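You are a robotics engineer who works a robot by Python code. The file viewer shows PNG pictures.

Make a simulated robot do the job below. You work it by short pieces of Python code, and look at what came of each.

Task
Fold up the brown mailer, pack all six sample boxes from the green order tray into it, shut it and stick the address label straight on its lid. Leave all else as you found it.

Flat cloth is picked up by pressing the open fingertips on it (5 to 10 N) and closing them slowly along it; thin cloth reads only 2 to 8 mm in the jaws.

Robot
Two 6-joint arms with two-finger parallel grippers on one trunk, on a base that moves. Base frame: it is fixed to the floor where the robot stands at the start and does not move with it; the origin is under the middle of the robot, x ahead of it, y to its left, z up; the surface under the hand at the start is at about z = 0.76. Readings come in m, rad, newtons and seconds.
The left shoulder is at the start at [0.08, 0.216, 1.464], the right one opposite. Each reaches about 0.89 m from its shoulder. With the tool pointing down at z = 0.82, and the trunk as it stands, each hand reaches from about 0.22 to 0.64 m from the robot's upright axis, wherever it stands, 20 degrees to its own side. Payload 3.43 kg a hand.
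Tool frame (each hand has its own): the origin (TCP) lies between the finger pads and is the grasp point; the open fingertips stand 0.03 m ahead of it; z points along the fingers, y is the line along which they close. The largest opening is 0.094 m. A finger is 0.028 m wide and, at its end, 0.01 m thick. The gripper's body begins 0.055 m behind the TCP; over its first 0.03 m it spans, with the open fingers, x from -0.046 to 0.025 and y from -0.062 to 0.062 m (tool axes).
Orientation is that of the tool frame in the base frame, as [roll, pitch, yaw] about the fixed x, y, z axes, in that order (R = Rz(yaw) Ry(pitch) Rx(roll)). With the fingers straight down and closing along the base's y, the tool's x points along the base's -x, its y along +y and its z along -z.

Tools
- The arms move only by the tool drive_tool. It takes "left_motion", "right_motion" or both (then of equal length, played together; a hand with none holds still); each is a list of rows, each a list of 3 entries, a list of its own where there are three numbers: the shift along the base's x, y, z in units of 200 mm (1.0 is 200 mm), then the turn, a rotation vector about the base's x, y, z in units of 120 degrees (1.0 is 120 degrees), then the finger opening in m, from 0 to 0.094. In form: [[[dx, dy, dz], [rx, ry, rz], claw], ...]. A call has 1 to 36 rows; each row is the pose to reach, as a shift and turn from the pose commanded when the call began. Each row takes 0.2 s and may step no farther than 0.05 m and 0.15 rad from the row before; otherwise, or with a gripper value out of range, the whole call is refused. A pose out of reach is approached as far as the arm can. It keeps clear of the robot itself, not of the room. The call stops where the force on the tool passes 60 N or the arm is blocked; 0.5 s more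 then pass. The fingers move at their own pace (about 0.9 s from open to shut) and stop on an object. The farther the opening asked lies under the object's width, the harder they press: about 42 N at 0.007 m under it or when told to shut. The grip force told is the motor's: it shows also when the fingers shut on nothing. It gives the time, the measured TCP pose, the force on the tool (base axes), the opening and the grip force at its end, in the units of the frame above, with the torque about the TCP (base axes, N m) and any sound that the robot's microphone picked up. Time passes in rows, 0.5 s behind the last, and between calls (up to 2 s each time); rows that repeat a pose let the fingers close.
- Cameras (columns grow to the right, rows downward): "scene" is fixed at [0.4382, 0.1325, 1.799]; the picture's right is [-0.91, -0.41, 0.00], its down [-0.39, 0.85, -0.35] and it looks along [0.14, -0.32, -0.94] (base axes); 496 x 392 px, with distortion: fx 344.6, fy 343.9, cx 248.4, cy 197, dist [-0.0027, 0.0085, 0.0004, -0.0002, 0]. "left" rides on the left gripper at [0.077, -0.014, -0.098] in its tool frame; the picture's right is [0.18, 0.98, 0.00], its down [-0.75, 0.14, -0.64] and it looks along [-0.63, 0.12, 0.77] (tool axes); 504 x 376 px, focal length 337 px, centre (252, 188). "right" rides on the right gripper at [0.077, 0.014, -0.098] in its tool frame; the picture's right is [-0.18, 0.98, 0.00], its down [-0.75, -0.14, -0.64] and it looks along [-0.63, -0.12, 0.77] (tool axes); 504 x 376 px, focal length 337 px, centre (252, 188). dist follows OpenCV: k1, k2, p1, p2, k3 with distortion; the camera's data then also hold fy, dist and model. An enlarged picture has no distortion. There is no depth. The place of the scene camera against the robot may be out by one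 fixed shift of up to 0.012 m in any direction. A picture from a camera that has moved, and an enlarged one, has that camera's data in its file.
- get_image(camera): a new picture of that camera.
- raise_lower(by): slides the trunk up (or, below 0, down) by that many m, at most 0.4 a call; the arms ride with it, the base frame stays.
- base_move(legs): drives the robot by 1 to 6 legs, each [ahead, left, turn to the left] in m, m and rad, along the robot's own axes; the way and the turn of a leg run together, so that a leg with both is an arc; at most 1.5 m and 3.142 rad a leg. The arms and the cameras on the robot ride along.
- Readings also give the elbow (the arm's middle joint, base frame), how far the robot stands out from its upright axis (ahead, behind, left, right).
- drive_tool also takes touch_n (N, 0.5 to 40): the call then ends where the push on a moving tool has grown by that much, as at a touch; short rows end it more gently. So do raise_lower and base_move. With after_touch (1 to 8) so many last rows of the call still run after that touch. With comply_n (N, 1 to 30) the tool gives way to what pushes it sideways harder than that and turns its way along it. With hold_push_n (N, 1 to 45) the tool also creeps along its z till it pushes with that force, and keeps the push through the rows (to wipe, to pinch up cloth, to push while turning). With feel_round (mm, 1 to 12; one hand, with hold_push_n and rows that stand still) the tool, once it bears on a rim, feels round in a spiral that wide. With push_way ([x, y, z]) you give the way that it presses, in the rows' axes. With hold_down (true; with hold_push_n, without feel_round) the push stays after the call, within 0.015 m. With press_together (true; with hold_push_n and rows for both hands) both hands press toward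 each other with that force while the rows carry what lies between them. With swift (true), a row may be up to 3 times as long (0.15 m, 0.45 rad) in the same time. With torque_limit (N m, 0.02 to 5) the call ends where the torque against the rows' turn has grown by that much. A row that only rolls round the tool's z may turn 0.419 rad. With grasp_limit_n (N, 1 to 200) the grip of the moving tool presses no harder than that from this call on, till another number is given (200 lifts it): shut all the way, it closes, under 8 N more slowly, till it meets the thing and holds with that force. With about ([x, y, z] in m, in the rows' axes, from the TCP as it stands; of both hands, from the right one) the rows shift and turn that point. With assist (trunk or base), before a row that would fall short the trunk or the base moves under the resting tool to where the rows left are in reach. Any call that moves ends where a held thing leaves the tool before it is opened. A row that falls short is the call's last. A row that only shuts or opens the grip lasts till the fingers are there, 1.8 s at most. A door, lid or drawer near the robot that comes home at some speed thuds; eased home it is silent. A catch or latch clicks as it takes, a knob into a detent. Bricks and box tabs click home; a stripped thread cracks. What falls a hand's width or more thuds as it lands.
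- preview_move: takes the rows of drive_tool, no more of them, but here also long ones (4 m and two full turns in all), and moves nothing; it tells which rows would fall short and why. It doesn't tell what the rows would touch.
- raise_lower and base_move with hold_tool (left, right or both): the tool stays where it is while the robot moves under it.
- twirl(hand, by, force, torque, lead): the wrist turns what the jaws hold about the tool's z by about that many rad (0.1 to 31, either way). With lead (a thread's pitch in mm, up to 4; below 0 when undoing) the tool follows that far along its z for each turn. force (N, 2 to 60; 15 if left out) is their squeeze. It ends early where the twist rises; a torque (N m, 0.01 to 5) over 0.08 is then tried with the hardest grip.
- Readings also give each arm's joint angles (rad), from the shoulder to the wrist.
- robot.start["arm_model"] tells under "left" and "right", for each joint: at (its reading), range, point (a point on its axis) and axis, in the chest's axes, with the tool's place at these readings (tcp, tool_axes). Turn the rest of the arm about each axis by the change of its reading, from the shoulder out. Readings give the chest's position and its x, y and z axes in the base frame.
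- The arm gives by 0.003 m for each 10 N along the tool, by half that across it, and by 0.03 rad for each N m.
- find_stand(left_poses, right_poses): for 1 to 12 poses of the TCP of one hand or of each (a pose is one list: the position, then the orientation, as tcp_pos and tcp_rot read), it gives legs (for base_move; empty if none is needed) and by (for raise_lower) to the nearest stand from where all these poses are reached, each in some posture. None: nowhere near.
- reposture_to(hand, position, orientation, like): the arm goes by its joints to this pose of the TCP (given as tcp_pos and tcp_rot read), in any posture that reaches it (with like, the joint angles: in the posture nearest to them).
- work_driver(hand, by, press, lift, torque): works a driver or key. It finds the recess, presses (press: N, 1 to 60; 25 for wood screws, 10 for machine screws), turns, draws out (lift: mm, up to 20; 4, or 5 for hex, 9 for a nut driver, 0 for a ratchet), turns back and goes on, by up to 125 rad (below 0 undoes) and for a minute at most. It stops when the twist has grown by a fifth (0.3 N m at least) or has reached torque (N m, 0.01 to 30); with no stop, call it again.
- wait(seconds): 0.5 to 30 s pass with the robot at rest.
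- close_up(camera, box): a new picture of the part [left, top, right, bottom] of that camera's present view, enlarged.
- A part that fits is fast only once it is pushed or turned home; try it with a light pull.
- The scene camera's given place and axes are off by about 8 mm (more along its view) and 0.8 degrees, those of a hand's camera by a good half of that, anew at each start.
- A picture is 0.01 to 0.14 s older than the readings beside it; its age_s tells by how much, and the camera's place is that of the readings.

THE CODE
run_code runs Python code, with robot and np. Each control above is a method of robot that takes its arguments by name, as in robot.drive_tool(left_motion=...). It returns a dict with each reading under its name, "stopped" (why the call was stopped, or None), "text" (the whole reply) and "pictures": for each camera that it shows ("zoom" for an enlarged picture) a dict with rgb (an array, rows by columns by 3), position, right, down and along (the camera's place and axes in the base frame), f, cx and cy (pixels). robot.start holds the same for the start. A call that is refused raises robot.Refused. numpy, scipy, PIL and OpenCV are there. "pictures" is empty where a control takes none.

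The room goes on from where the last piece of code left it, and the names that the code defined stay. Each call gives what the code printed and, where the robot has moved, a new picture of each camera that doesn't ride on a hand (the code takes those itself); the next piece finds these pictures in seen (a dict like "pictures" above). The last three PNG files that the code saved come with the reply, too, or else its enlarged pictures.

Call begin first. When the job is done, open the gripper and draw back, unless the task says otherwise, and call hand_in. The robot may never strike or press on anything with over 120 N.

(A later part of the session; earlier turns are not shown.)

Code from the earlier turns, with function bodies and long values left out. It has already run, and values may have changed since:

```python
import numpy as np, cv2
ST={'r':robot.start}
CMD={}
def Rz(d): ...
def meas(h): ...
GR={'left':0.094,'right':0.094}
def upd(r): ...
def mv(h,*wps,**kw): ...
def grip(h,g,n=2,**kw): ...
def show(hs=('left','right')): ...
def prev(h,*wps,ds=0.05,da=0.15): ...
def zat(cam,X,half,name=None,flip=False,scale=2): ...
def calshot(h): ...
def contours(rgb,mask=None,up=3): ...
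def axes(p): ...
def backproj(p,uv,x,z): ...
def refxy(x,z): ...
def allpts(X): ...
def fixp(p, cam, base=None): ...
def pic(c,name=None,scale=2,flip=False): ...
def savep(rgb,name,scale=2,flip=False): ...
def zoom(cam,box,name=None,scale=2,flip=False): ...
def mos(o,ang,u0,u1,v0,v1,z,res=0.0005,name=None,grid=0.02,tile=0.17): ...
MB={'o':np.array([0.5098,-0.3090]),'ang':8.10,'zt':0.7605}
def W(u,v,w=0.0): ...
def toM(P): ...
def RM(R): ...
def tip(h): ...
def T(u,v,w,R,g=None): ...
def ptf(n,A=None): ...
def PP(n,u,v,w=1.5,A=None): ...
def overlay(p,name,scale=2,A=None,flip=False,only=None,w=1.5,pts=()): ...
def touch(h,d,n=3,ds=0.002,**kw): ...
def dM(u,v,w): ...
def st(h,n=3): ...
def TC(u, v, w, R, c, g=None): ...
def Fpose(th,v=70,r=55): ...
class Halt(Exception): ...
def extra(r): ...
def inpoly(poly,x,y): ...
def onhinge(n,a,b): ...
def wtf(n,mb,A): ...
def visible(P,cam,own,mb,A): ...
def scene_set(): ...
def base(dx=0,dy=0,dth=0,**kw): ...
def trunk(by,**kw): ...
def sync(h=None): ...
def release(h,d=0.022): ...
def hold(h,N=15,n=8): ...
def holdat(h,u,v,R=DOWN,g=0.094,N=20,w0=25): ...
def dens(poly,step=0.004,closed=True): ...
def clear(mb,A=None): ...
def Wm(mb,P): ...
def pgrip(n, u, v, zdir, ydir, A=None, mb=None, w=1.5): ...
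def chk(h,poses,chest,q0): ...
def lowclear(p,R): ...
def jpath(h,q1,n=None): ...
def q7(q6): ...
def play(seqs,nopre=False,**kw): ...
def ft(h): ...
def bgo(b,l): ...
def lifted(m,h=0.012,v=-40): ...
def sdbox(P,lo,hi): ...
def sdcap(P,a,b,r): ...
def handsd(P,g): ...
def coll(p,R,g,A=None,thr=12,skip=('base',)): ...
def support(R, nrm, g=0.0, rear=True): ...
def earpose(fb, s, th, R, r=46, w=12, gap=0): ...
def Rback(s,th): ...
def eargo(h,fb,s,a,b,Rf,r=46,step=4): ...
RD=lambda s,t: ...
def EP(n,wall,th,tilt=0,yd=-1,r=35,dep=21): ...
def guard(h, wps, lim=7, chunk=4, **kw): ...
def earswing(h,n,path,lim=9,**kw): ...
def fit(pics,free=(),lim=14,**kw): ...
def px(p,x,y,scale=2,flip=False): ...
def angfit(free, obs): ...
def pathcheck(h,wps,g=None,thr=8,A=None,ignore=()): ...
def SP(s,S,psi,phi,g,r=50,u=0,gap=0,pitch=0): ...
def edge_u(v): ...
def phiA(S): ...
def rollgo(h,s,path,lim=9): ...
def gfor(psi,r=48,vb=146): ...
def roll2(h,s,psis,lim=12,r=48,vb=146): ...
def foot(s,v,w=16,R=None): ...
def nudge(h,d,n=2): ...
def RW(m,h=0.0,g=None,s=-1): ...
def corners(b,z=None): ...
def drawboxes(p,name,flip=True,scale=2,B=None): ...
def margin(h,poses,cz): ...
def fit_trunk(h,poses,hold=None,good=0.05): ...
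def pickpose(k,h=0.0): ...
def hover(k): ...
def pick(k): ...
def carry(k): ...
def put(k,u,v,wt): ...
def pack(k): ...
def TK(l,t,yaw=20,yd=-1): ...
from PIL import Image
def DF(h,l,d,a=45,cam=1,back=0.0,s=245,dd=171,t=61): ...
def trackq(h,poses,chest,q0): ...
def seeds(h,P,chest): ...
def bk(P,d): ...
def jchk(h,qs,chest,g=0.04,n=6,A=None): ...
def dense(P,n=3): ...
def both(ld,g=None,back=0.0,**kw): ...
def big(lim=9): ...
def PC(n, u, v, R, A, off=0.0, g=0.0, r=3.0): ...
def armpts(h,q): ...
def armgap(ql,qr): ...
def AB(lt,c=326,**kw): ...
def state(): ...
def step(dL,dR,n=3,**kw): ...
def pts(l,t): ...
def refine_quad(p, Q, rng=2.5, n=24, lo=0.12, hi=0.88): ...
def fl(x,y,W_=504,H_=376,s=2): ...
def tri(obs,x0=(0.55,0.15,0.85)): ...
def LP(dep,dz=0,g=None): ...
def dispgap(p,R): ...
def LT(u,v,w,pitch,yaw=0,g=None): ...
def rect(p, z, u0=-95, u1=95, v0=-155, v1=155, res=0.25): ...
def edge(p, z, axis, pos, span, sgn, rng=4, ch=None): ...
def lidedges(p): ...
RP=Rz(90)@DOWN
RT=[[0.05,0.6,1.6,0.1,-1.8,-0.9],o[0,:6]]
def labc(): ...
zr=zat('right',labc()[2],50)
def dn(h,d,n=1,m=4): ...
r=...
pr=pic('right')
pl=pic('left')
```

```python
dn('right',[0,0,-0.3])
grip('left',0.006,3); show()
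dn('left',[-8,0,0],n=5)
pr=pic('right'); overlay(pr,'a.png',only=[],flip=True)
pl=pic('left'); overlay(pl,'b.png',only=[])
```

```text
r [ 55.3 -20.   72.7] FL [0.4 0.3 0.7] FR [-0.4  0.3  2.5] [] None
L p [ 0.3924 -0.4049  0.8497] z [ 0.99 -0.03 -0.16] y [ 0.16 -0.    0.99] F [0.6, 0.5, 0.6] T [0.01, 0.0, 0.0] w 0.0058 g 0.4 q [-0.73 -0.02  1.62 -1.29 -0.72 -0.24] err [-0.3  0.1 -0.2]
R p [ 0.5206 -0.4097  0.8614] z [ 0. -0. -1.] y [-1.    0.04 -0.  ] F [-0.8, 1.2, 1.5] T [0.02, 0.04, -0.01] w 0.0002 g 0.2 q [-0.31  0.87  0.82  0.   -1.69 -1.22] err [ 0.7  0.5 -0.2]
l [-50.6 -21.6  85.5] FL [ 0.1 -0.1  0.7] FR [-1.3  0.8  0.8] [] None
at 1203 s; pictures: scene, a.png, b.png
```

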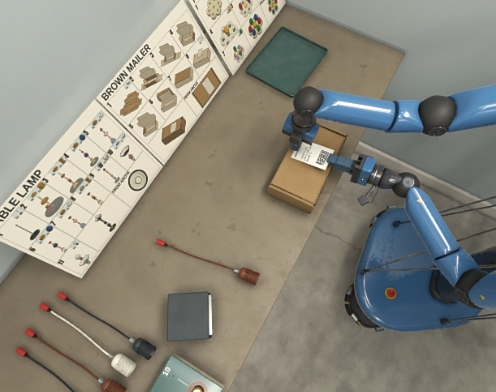

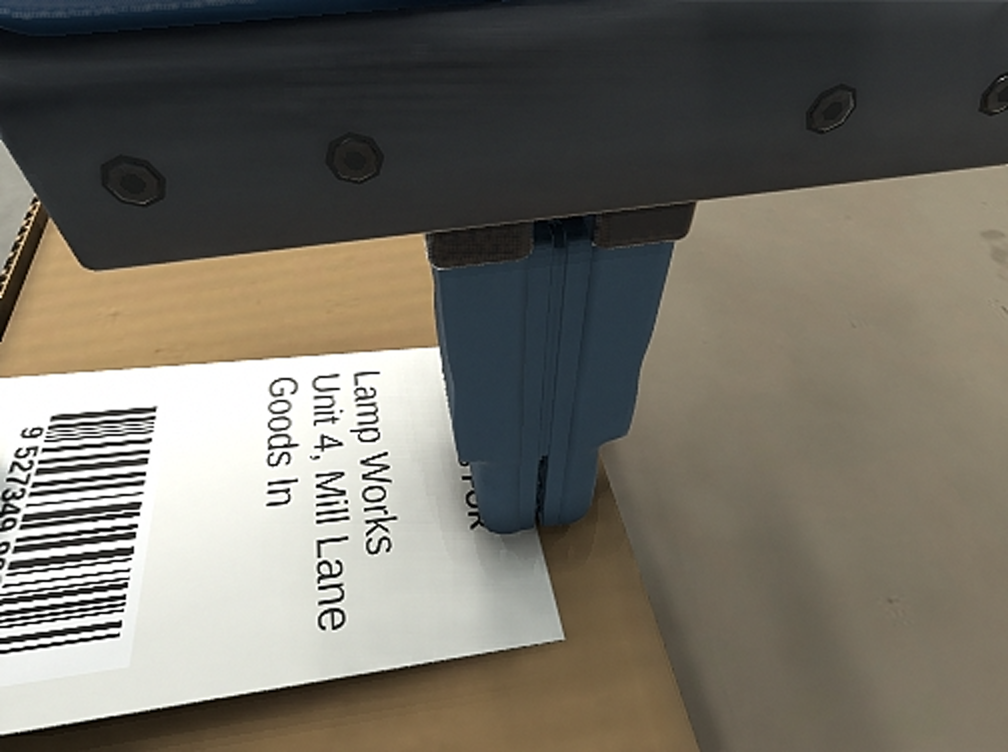

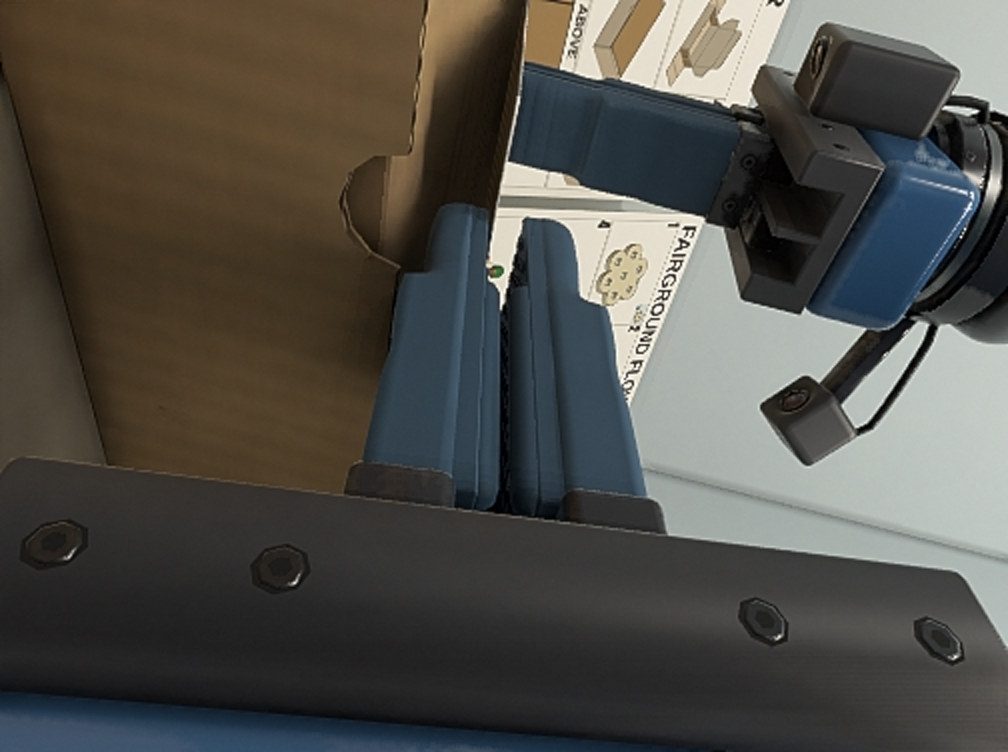

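```python
dn('right',[0,0,-0.4])
dn('left',[-13,0,1.5],n=8)
dn('left',[-40,0,12],n=5)
pr=pic('right'); overlay(pr,'a.png',only=[],flip=True)
pl=pic('left'); overlay(pl,'b.png',only=[])
zs=zat('scene',W(0,0,71),70); Image.fromarray(rect(zs,0.830)[0]).save('c.png')
```

```text
r [ 56.2 -19.5  71.4] FL [-0.1 -0.4 -1.1] FR [-0.5 -0.   0.6] [] None
l [-61.5 -20.6  86.8] FL [-0.5  0.1  0.6] FR [ 0.8 -0.1 -0.4] [] None
l [-102.7  -21.    98.3] FL [-0.6  0.2  0. ] FR [ 0.7  0.  -0.1] [] None
at 1208 s; pictures: scene, a.png, b.png, c.png
```

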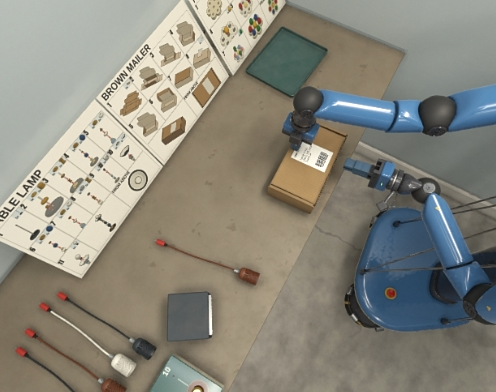

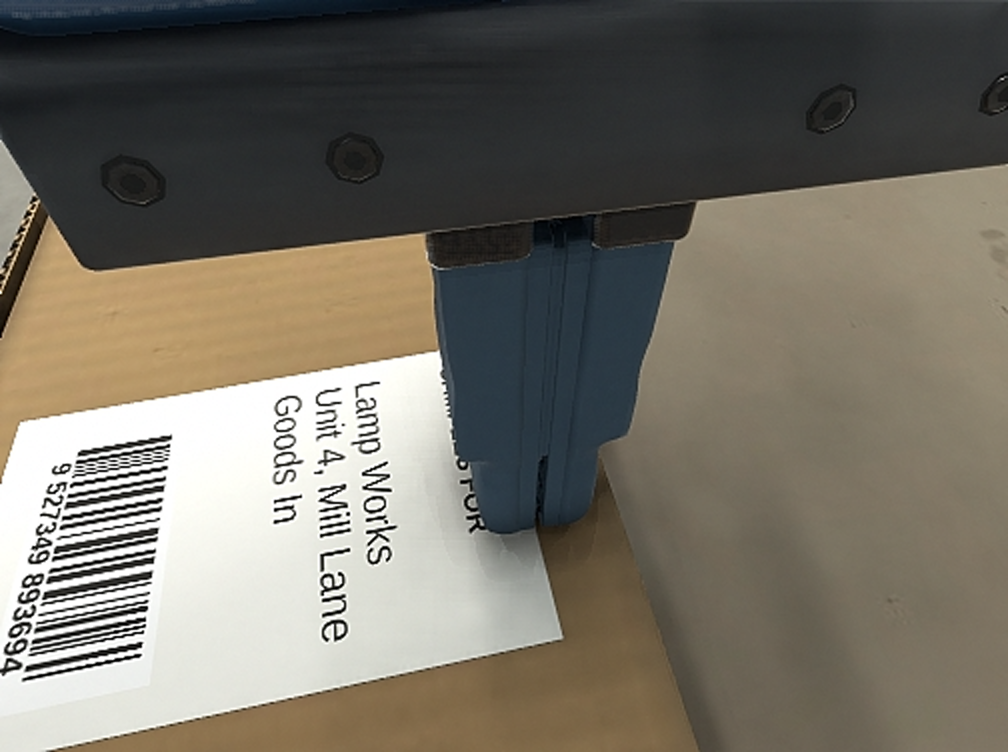

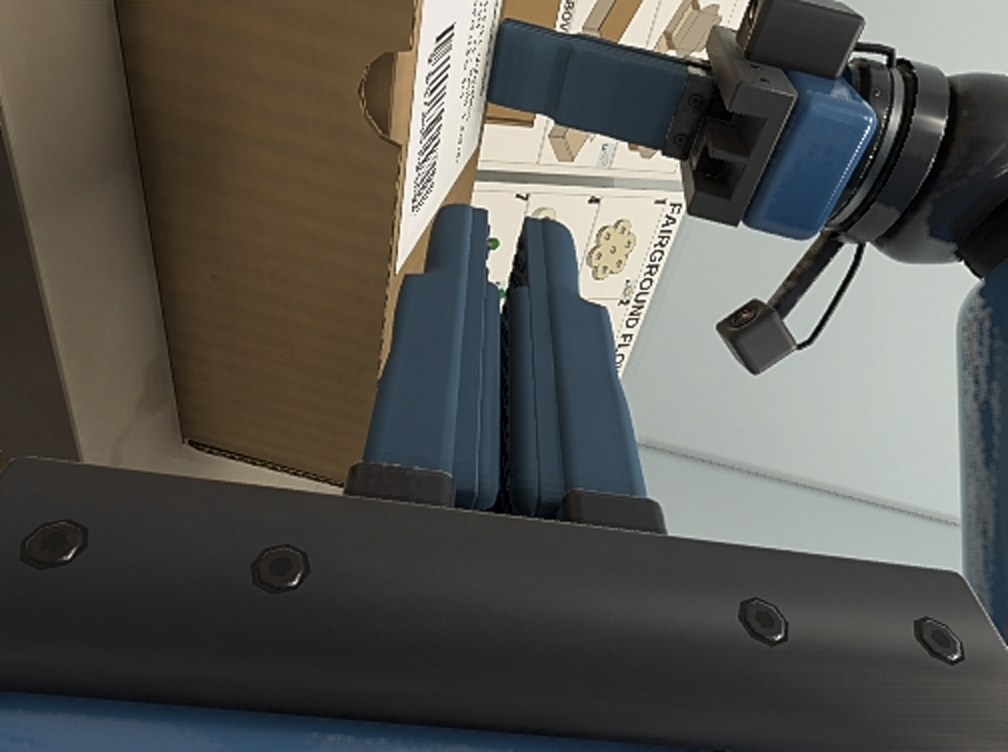

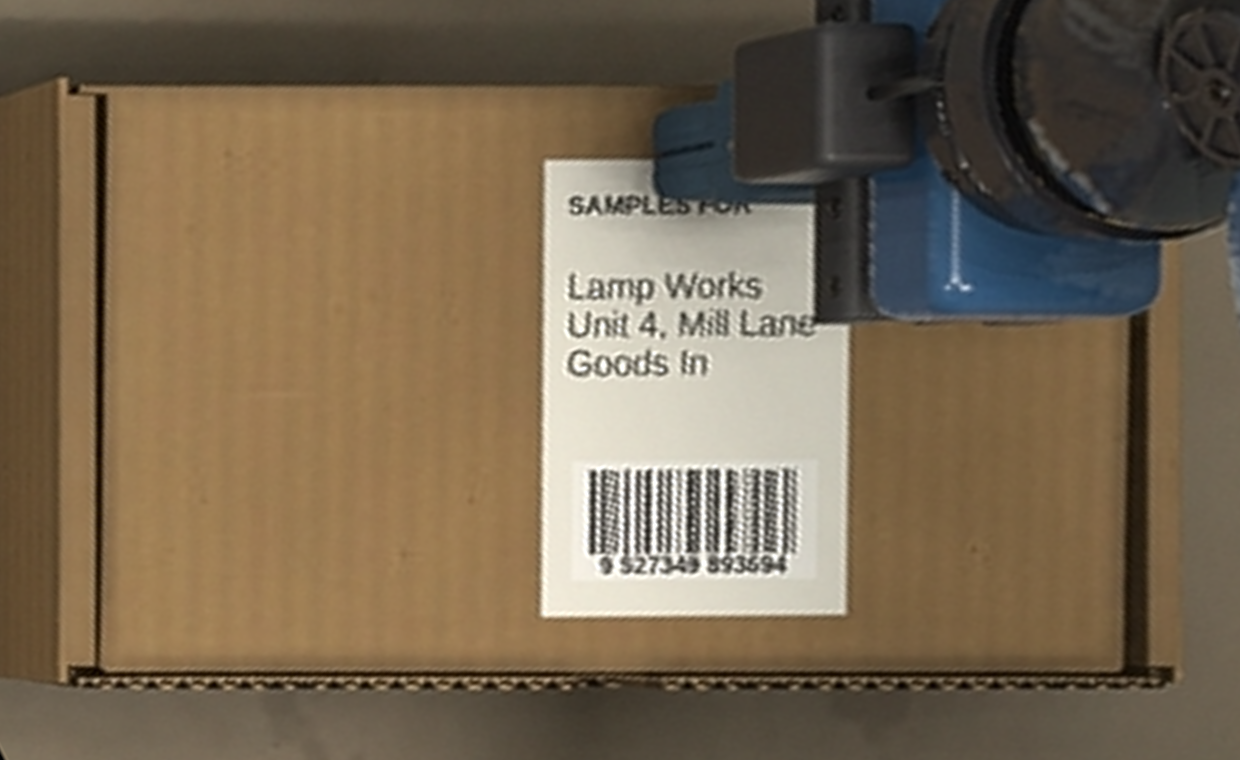

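```python
mv('left',LT(-150,10,130,9),ds=0.02)
mv('right',T(56,-20,80,RP,0.0),ds=0.004)
def press(u,v,N=12):
    w=71.3-(74-u)*0.03
    mv('right',T(u,v,w+8,RP,0.0),ds=0.025); mv('right',T(u,v,w+1.5,RP,0.0),ds=0.004)
    r=play({'right':[(CMD['right'][0],CMD['right'][1],0.0)]*8},hold_push_n=N)
    print((u,v),np.round(toM(tip('right')),1),r['right_force'],r.get('right_mean force'),extra(r),r['stopped'])
    sync('right'); mv('right',T(u,v,w+8,RP,0.0),ds=0.005)
    if np.linalg.norm(ST['r']['right_force'])>3: raise Halt('force remains')
press(-2,-20)
pr=pic('right'); overlay(pr,'a.png',only=[],flip=True)
```

```text
(-2, -20) [ -0.9 -19.5  68.4] [-0.1, -1.4, 13.2] [-0.21, -0.5, 10.37] [] None
at 1215 s; pictures: scene, a.png
```

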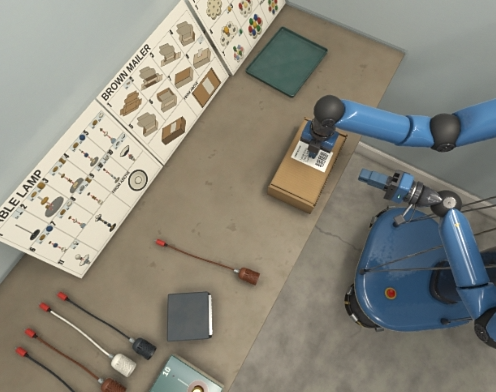

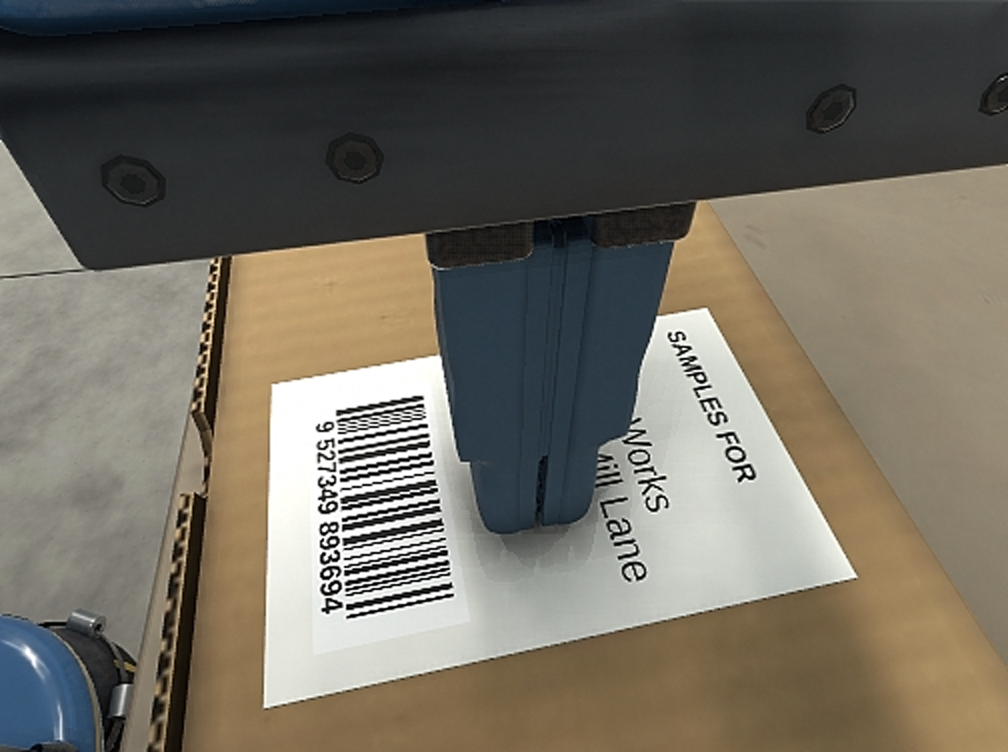

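```python
for u,v in [(-2,3),(22,3),(44,3),(44,-20),(44,-42),(22,-42),(-2,-42),(-25,-42),(-48,-42),(-48,-20),(-48,3),(-25,3),(-25,-20),(22,-20)]:
    press(u,v,12)
pr=pic('right'); overlay(pr,'a.png',only=[],flip=True)
```

```text
(-2, 3) [-1.8  4.  68.2] [0.2, -0.6, 11.7] [-0.29, -0.66, 10.59] [] None
(22, 3) [23.2  2.9 68.8] [0.1, -0.4, 11.1] [0.57, 0.28, 10.75] [] None
(44, 3) [44.4  2.9 69.1] [-3.2, -1.1, 12.9] [-2.45, -0.99, 10.6] [] None
(44, -20) [ 44.8 -19.4  70.6] [-2.8, -1.2, 13.0] [-2.34, -1.7, 10.81] [] None
(44, -42) [ 43.6 -40.8  71.4] [-1.9, -1.6, 11.4] [-2.46, -1.16, 10.5] [] None
(22, -42) [ 22.4 -43.6  69.6] [-2.0, -1.9, 12.0] [-1.76, -1.13, 10.67] [] None
(-2, -42) [ -2.7 -42.4  69.2] [-3.5, -2.1, 12.2] [-1.92, -1.34, 10.64] [] None
(-25, -42) [-24.3 -42.   68.1] [-1.9, -1.1, 12.4] [-1.0, -1.18, 10.43] [] None
(-48, -42) [-47.7 -40.2  67.1] [-1.0, -0.7, 11.6] [-0.35, -0.32, 10.29] [] None
(-48, -20) [-49.4 -20.2  67. ] [-0.2, -1.0, 10.0] [-0.58, -0.62, 10.58] [] None
(-48, 3) [-47.7   2.1  66.3] [-1.9, -1.1, 11.9] [-1.36, -1.24, 10.8] [] None
(-25, 3) [-25.    3.4  67.6] [-1.7, -0.8, 11.9] [-1.37, -0.92, 10.89] [] None
(-25, -20) [-25.2 -19.6  68.5] [-0.9, -3.8, 11.9] [-0.96, -2.83, 11.02] [] None
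(22, -20) [ 23.  -19.7  70.6] [-0.8, -4.1, 11.7] [-0.86, -3.0, 10.44] [] None
at 1274 s; pictures: scene, a.png
```

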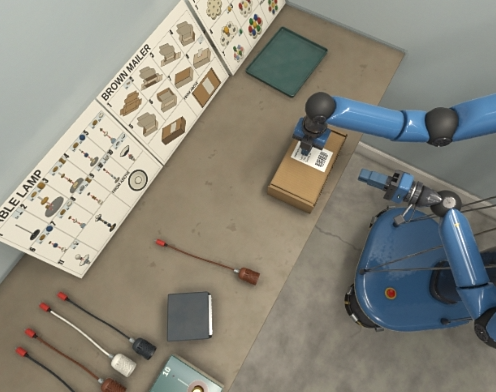

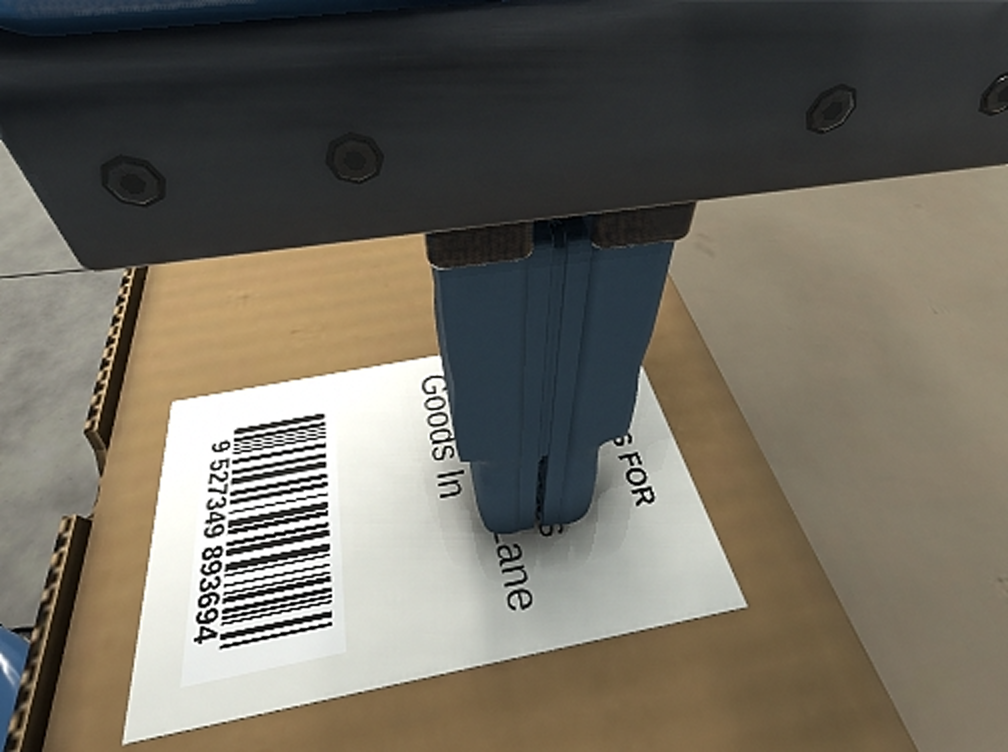

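```python
def labm():
    zs=zat('scene',W(0,0,71),70)
    a=edge(zs,0.829,'v',19,(-50,45),-1,9,2); b=edge(zs,0.830,'v',131,(-60,60),+1); c=edge(zs,0.830,'u',74,(30,120),-1,ch=0)
    print('label left edge',a,'left wall',b,'back',c,'dist',round(b[0]-a[0],1)); return zs
mv('right',T(0,-76,80,RP,0.0),ds=0.02); labm()
mv('right',T(0,-76,71.5,RP,0.0),ds=0.003)
for i in range(9):
    r=dn('right',[0,0,-0.6])
    if r['right_mean force'][2]>1.0: break
for i in range(4):
    r=dn('right',[0,2.8,0],n=3)
    if np.linalg.norm(r['right_mean force'])>6: break
pr=pic('right'); overlay(pr,'a.png',only=[],flip=True)
dn('right',[0,0,12],n=3)
zs=labm(); Image.fromarray(rect(zs,0.830)[0]).save('c.png')
```

```text
label left edge (np.float64(18.6), np.float64(-0.45), 0.13) left wall (np.float64(130.9), np.float64(-0.0), 0.06) back (np.float64(74.2), np.float64(-0.01), 0.09) dist 112.3
r [  0.4 -76.4  68.7] FL [ 0.5  1.3 -0.5] FR [-0.5 -0.   2.9] [] None
r [ -1.4 -73.6  69.9] FL [0.8 0.1 0.4] FR [-0.  -2.3  3.2] [] None
r [ -0.7 -71.2  69.4] FL [ 0.5  0.1 -0.3] FR [-0.1 -1.2  2.3] [] None
r [ -0.  -67.6  68.6] FL [-0.1 -1.1 -0.3] FR [-0.6 -1.9  2.6] [] None
r [ -1.7 -65.3  69.2] FL [-0.4  0.3 -0.8] FR [-0.3 -0.7 -0.2] [] None
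r [ -2.2 -65.4  80.4] FL [-0.5 -0.1  0.5] FR [-0.3  0.2 -0.6] [] None
label left edge (np.float64(24.6), np.float64(-0.31), 0.15) left wall (np.float64(127.8), np.float64(0.27), 0.74) back (np.float64(74.0), np.float64(0.09), 0.07) dist 103.2
at 1284 s; pictures: scene, a.png, c.png
```

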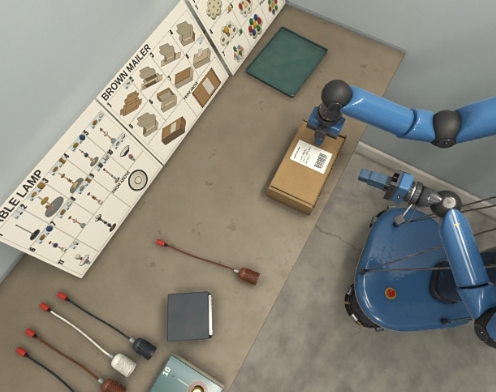

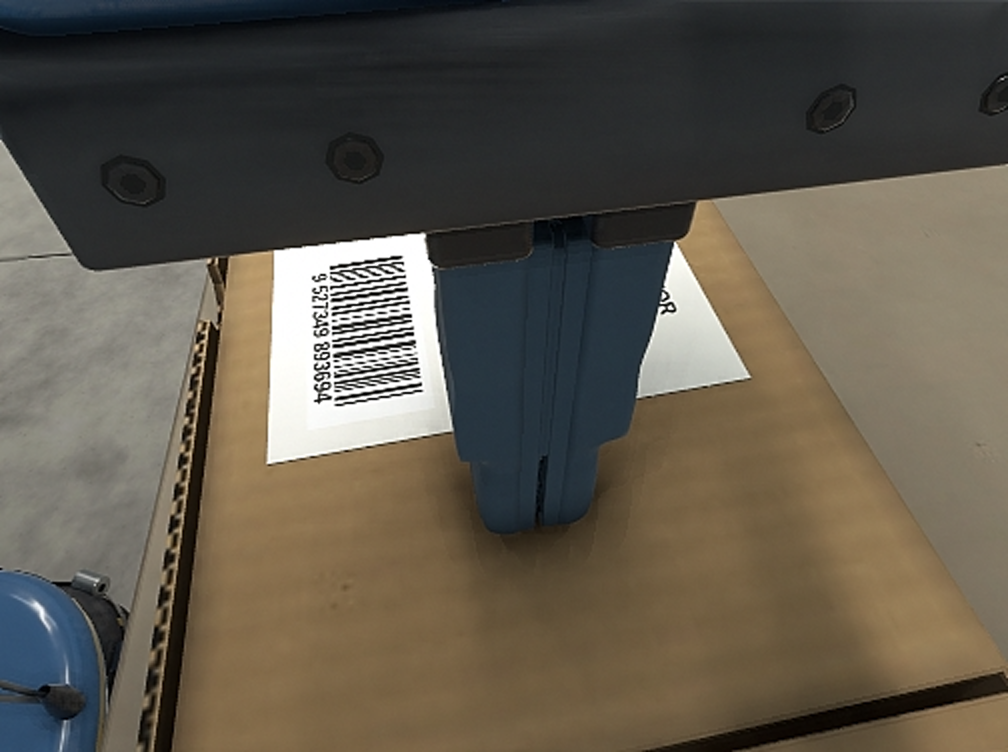

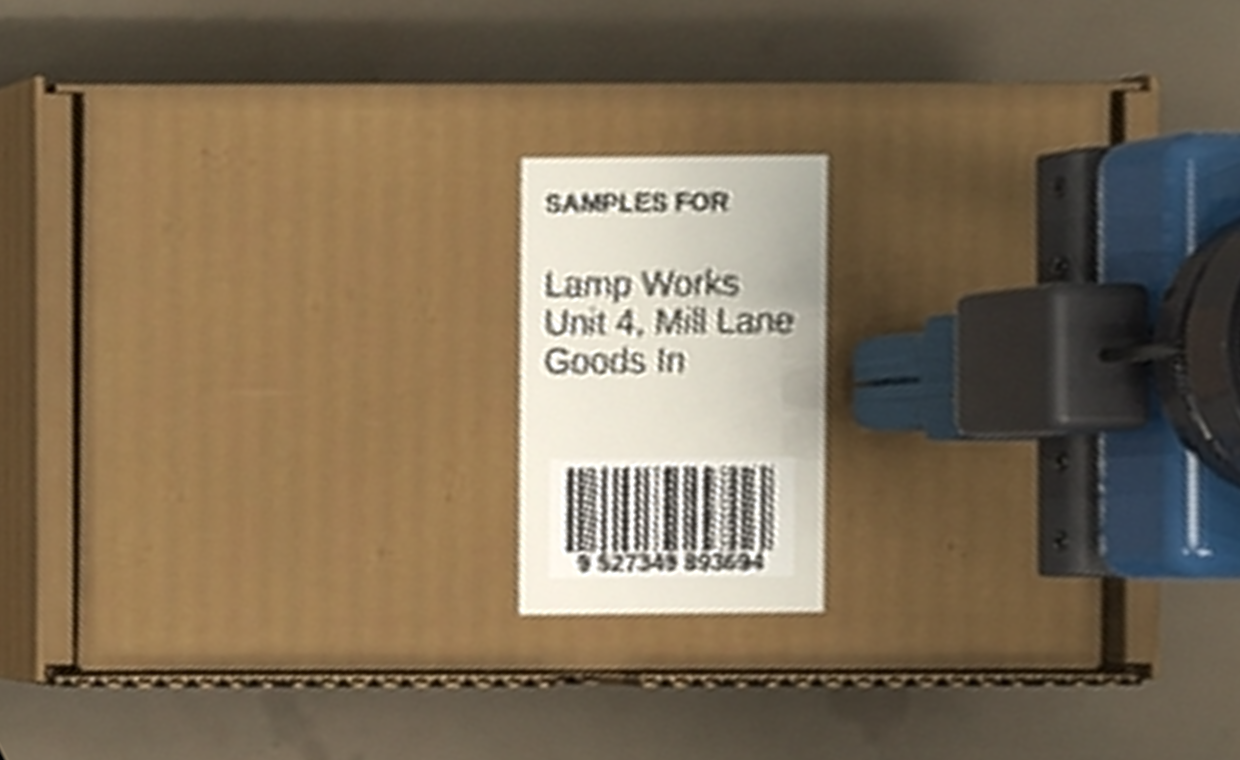

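```python
mv('right',T(-10,-80,150,RP,0.0),ds=0.02)
GR['right']=0.07
mv('right',*jpath('right',[0.1,0.55,1.65,0.0,-1.75,-0.7]))
mv('right',*jpath('right',[0.2,-0.05,2.25,0.0,-1.6,0.0]))
GR['left']=0.07
mv('left',*jpath('left',[-0.45,-0.15,2.2,-0.5,-1.2,0.0]))
mv('left',*jpath('left',[-0.15,-0.1,2.25,0.0,-1.6,0.0]))
upd(robot.wait(seconds=10)); sync(); show()
MB['o']=MB['o']+(Rz(MB['ang'])@[0.0,0.006,0])[:2]
zs=zat('scene',W(0,0,71),70); lidedges(zs)
print('label L',edge(zs,0.829,'v',19,(-50,45),-1,5,2),'R',edge(zs,0.829,'v',-57,(-50,45),1,5,2),'far',edge(zs,0.831,'u',55,(-52,14),-1,5,2),'near',edge(zs,0.827,'u',-58,(-52,14),1,5,2))
Image.fromarray(rect(zs,0.830)[0]).save('a.png')
p0=robot.start['pictures']['scene']['rgb']; p1=pic('scene')['rgb']
Image.fromarray(np.hstack([p0[::-1,::-1],p1[::-1,::-1]])).resize((1290,510),Image.BICUBIC).save('b.png')
pl=pic('left','c.png',flip=True)
```

```text
Traceback (most recent call last):
  File "code161", line 1, in <module>
    mv('right',T(-10,-80,150,RP,0.0),ds=0.02)
    ~~^^^^^^^^^^^^^^^^^^^^^^^^^^^^^^^^^^^^^^^
  File "code4", line 66, in mv
    def mv(h,*wps,**kw): return go(**{h:list(wps)},**kw)
                                ~~^^^^^^^^^^^^^^^^^^^^^^
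  File "code4", line 65, in go
    return play(seqs,**kw)
  File "code41", line 8, in play
    if 'every row is in reach' not in t: raise Halt('preview: '+t)
                                         ^^^^^^^^^^^^^^^^^^^^^^^^^
Halt: preview: right hand would fall short: row 2, 3, 4 (row 2: joint 5 at its end (1 is at the shoulder); short by 0.007 m and 0.0 rad; the last pose is in reach with the trunk moved by 0.05 m; with assist the robot looks for a place from which the rows are in reach)
at 1284 s; pictures: scene
```

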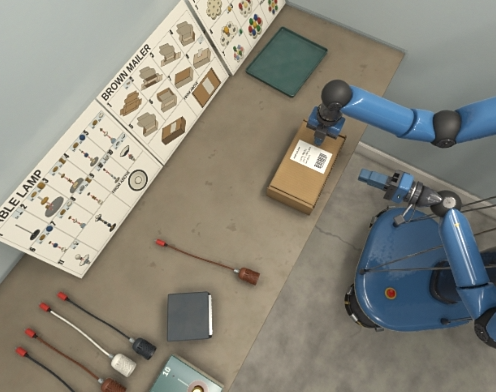

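```python
trunk(0.10)
c=ST['r']['chest position']
GR['right']=0.07; GR['left']=0.07
for h,qs in (('right',[[0.1,0.4,1.75,0.0,-1.75,-0.7],[0.15,-0.1,2.2,0.0,-1.7,0.0]]),('left',[[-0.45,-0.15,2.2,-0.5,-1.2,0.0],[-0.15,-0.1,2.2,0.0,-1.7,0.0]])):
    for q in qs:
        w=jpath(h,q); assert not pathcheck(h,w,thr=20); assert min(lowclear(p,R) for p,R in w)>0.06
        mv(h,*w)
upd(robot.wait(seconds=10)); sync(); show()
MB['o']=MB['o']+(Rz(MB['ang'])@[0.0,0.006,0])[:2]
zs=zat('scene',W(0,0,71),70); lidedges(zs)
print('label L',edge(zs,0.829,'v',19,(-50,45),-1,5,2),'R',edge(zs,0.829,'v',-57,(-50,45),1,5,2),'far',edge(zs,0.831,'u',55,(-52,14),-1,5,2),'near',edge(zs,0.827,'u',-58,(-52,14),1,5,2))
Image.fromarray(rect(zs,0.830)[0]).save('a.png')
p0=robot.start['pictures']['scene']['rgb']; p1=pic('scene')['rgb']
Image.fromarray(np.hstack([p0[::-1,::-1],p1[::-1,::-1]])).resize((1290,510),Image.BICUBIC).save('b.png')
pl=pic('left','c.png',flip=True)
```

```text
trunk [-0.1507, -0.3809, 1.3703] None []
L p [ 0.2975 -0.2221  0.9462] z [ 0.38 -0.06 -0.92] y [0.16 0.99 0.  ] F [-0.8, 0.4, -0.1] T [0.01, -0.01, -0.07] w 0.0701 g 0.1 q [-0.15 -0.1   2.2   0.   -1.71 -0.  ] err [0. 0. 0.]
R p [ 0.2964 -0.6556  0.9446] z [ 0.38 -0.06 -0.92] y [ 0.15  0.99 -0.  ] F [0.1, -0.5, 0.7] T [0.01, -0.01, -0.02] w 0.0703 g 0.0 q [ 0.15 -0.11  2.2   0.   -1.69 -0.  ] err [0. 0. 0.]
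left gap (np.float64(131.0), np.float64(0.08), 0.09) right lid edge (np.float64(-127.9), np.float64(-1.03), 0.15) right wall (np.float64(-131.5), np.float64(0.09), 0.13) back (np.float64(74.1), np.float64(0.07), 0.07) front (np.float64(-72.4), np.float64(0.07), 1.39)
label L (np.float64(18.6), np.float64(-0.34), 0.09) R (np.float64(-57.8), np.float64(-0.44), 0.1) far (np.float64(55.8), np.float64(0.58), 0.09) near (np.float64(-58.4), np.float64(0.51), 0.06)
at 1306 s; pictures: scene, a.png, b.png, c.png
```

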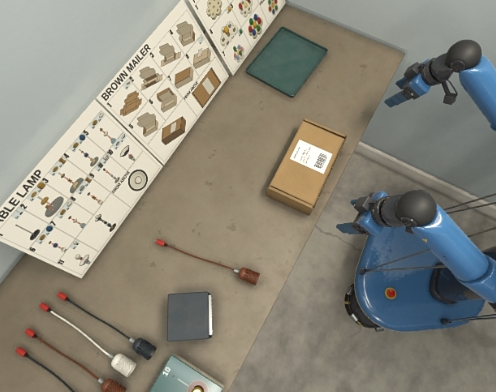

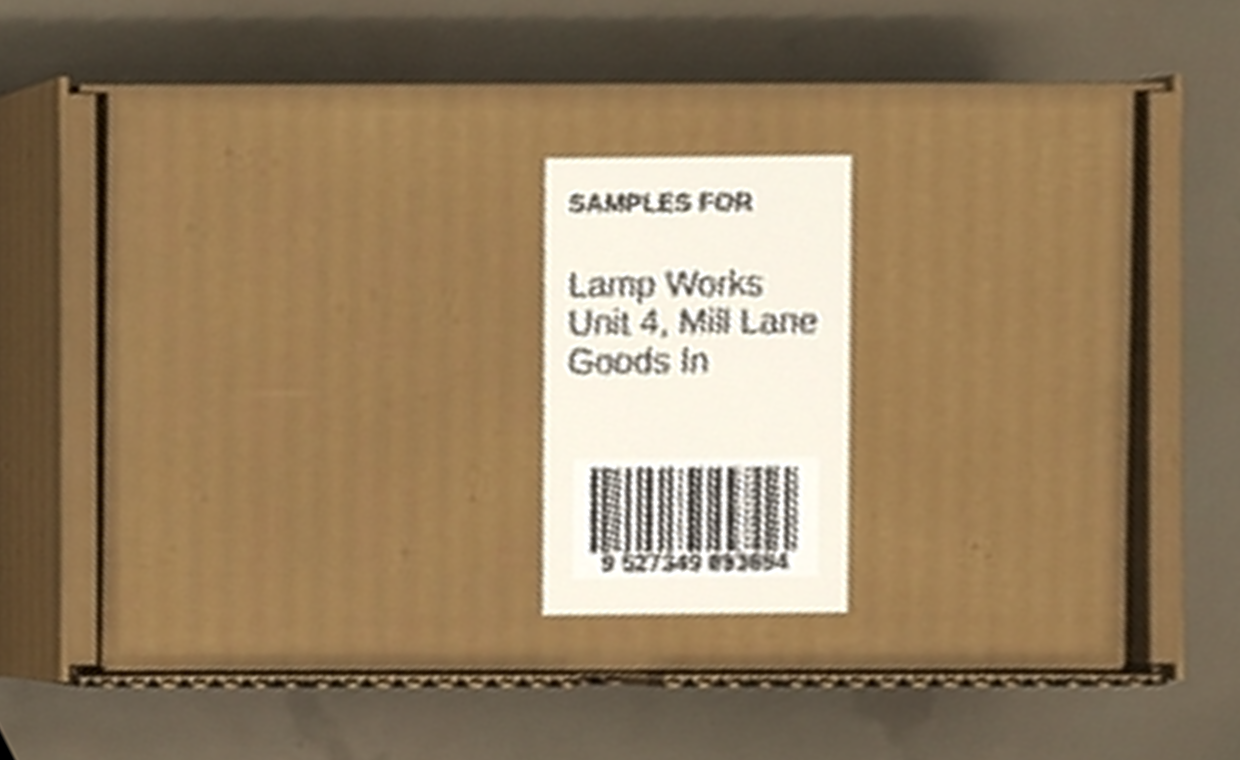

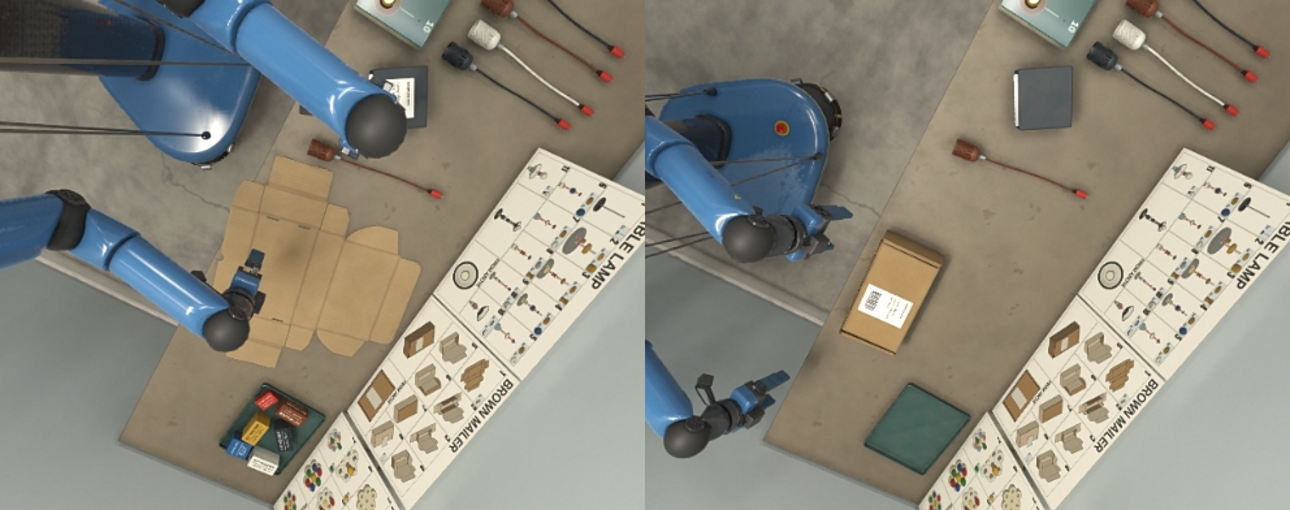

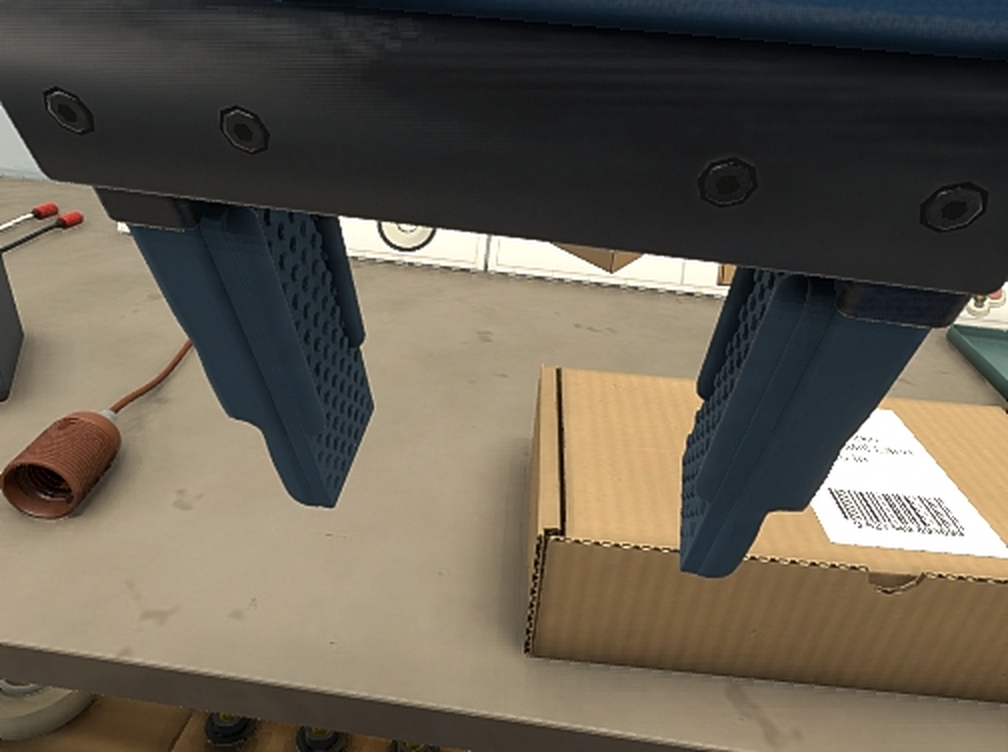

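Request:
hand_in()

```text
Handed in.
```

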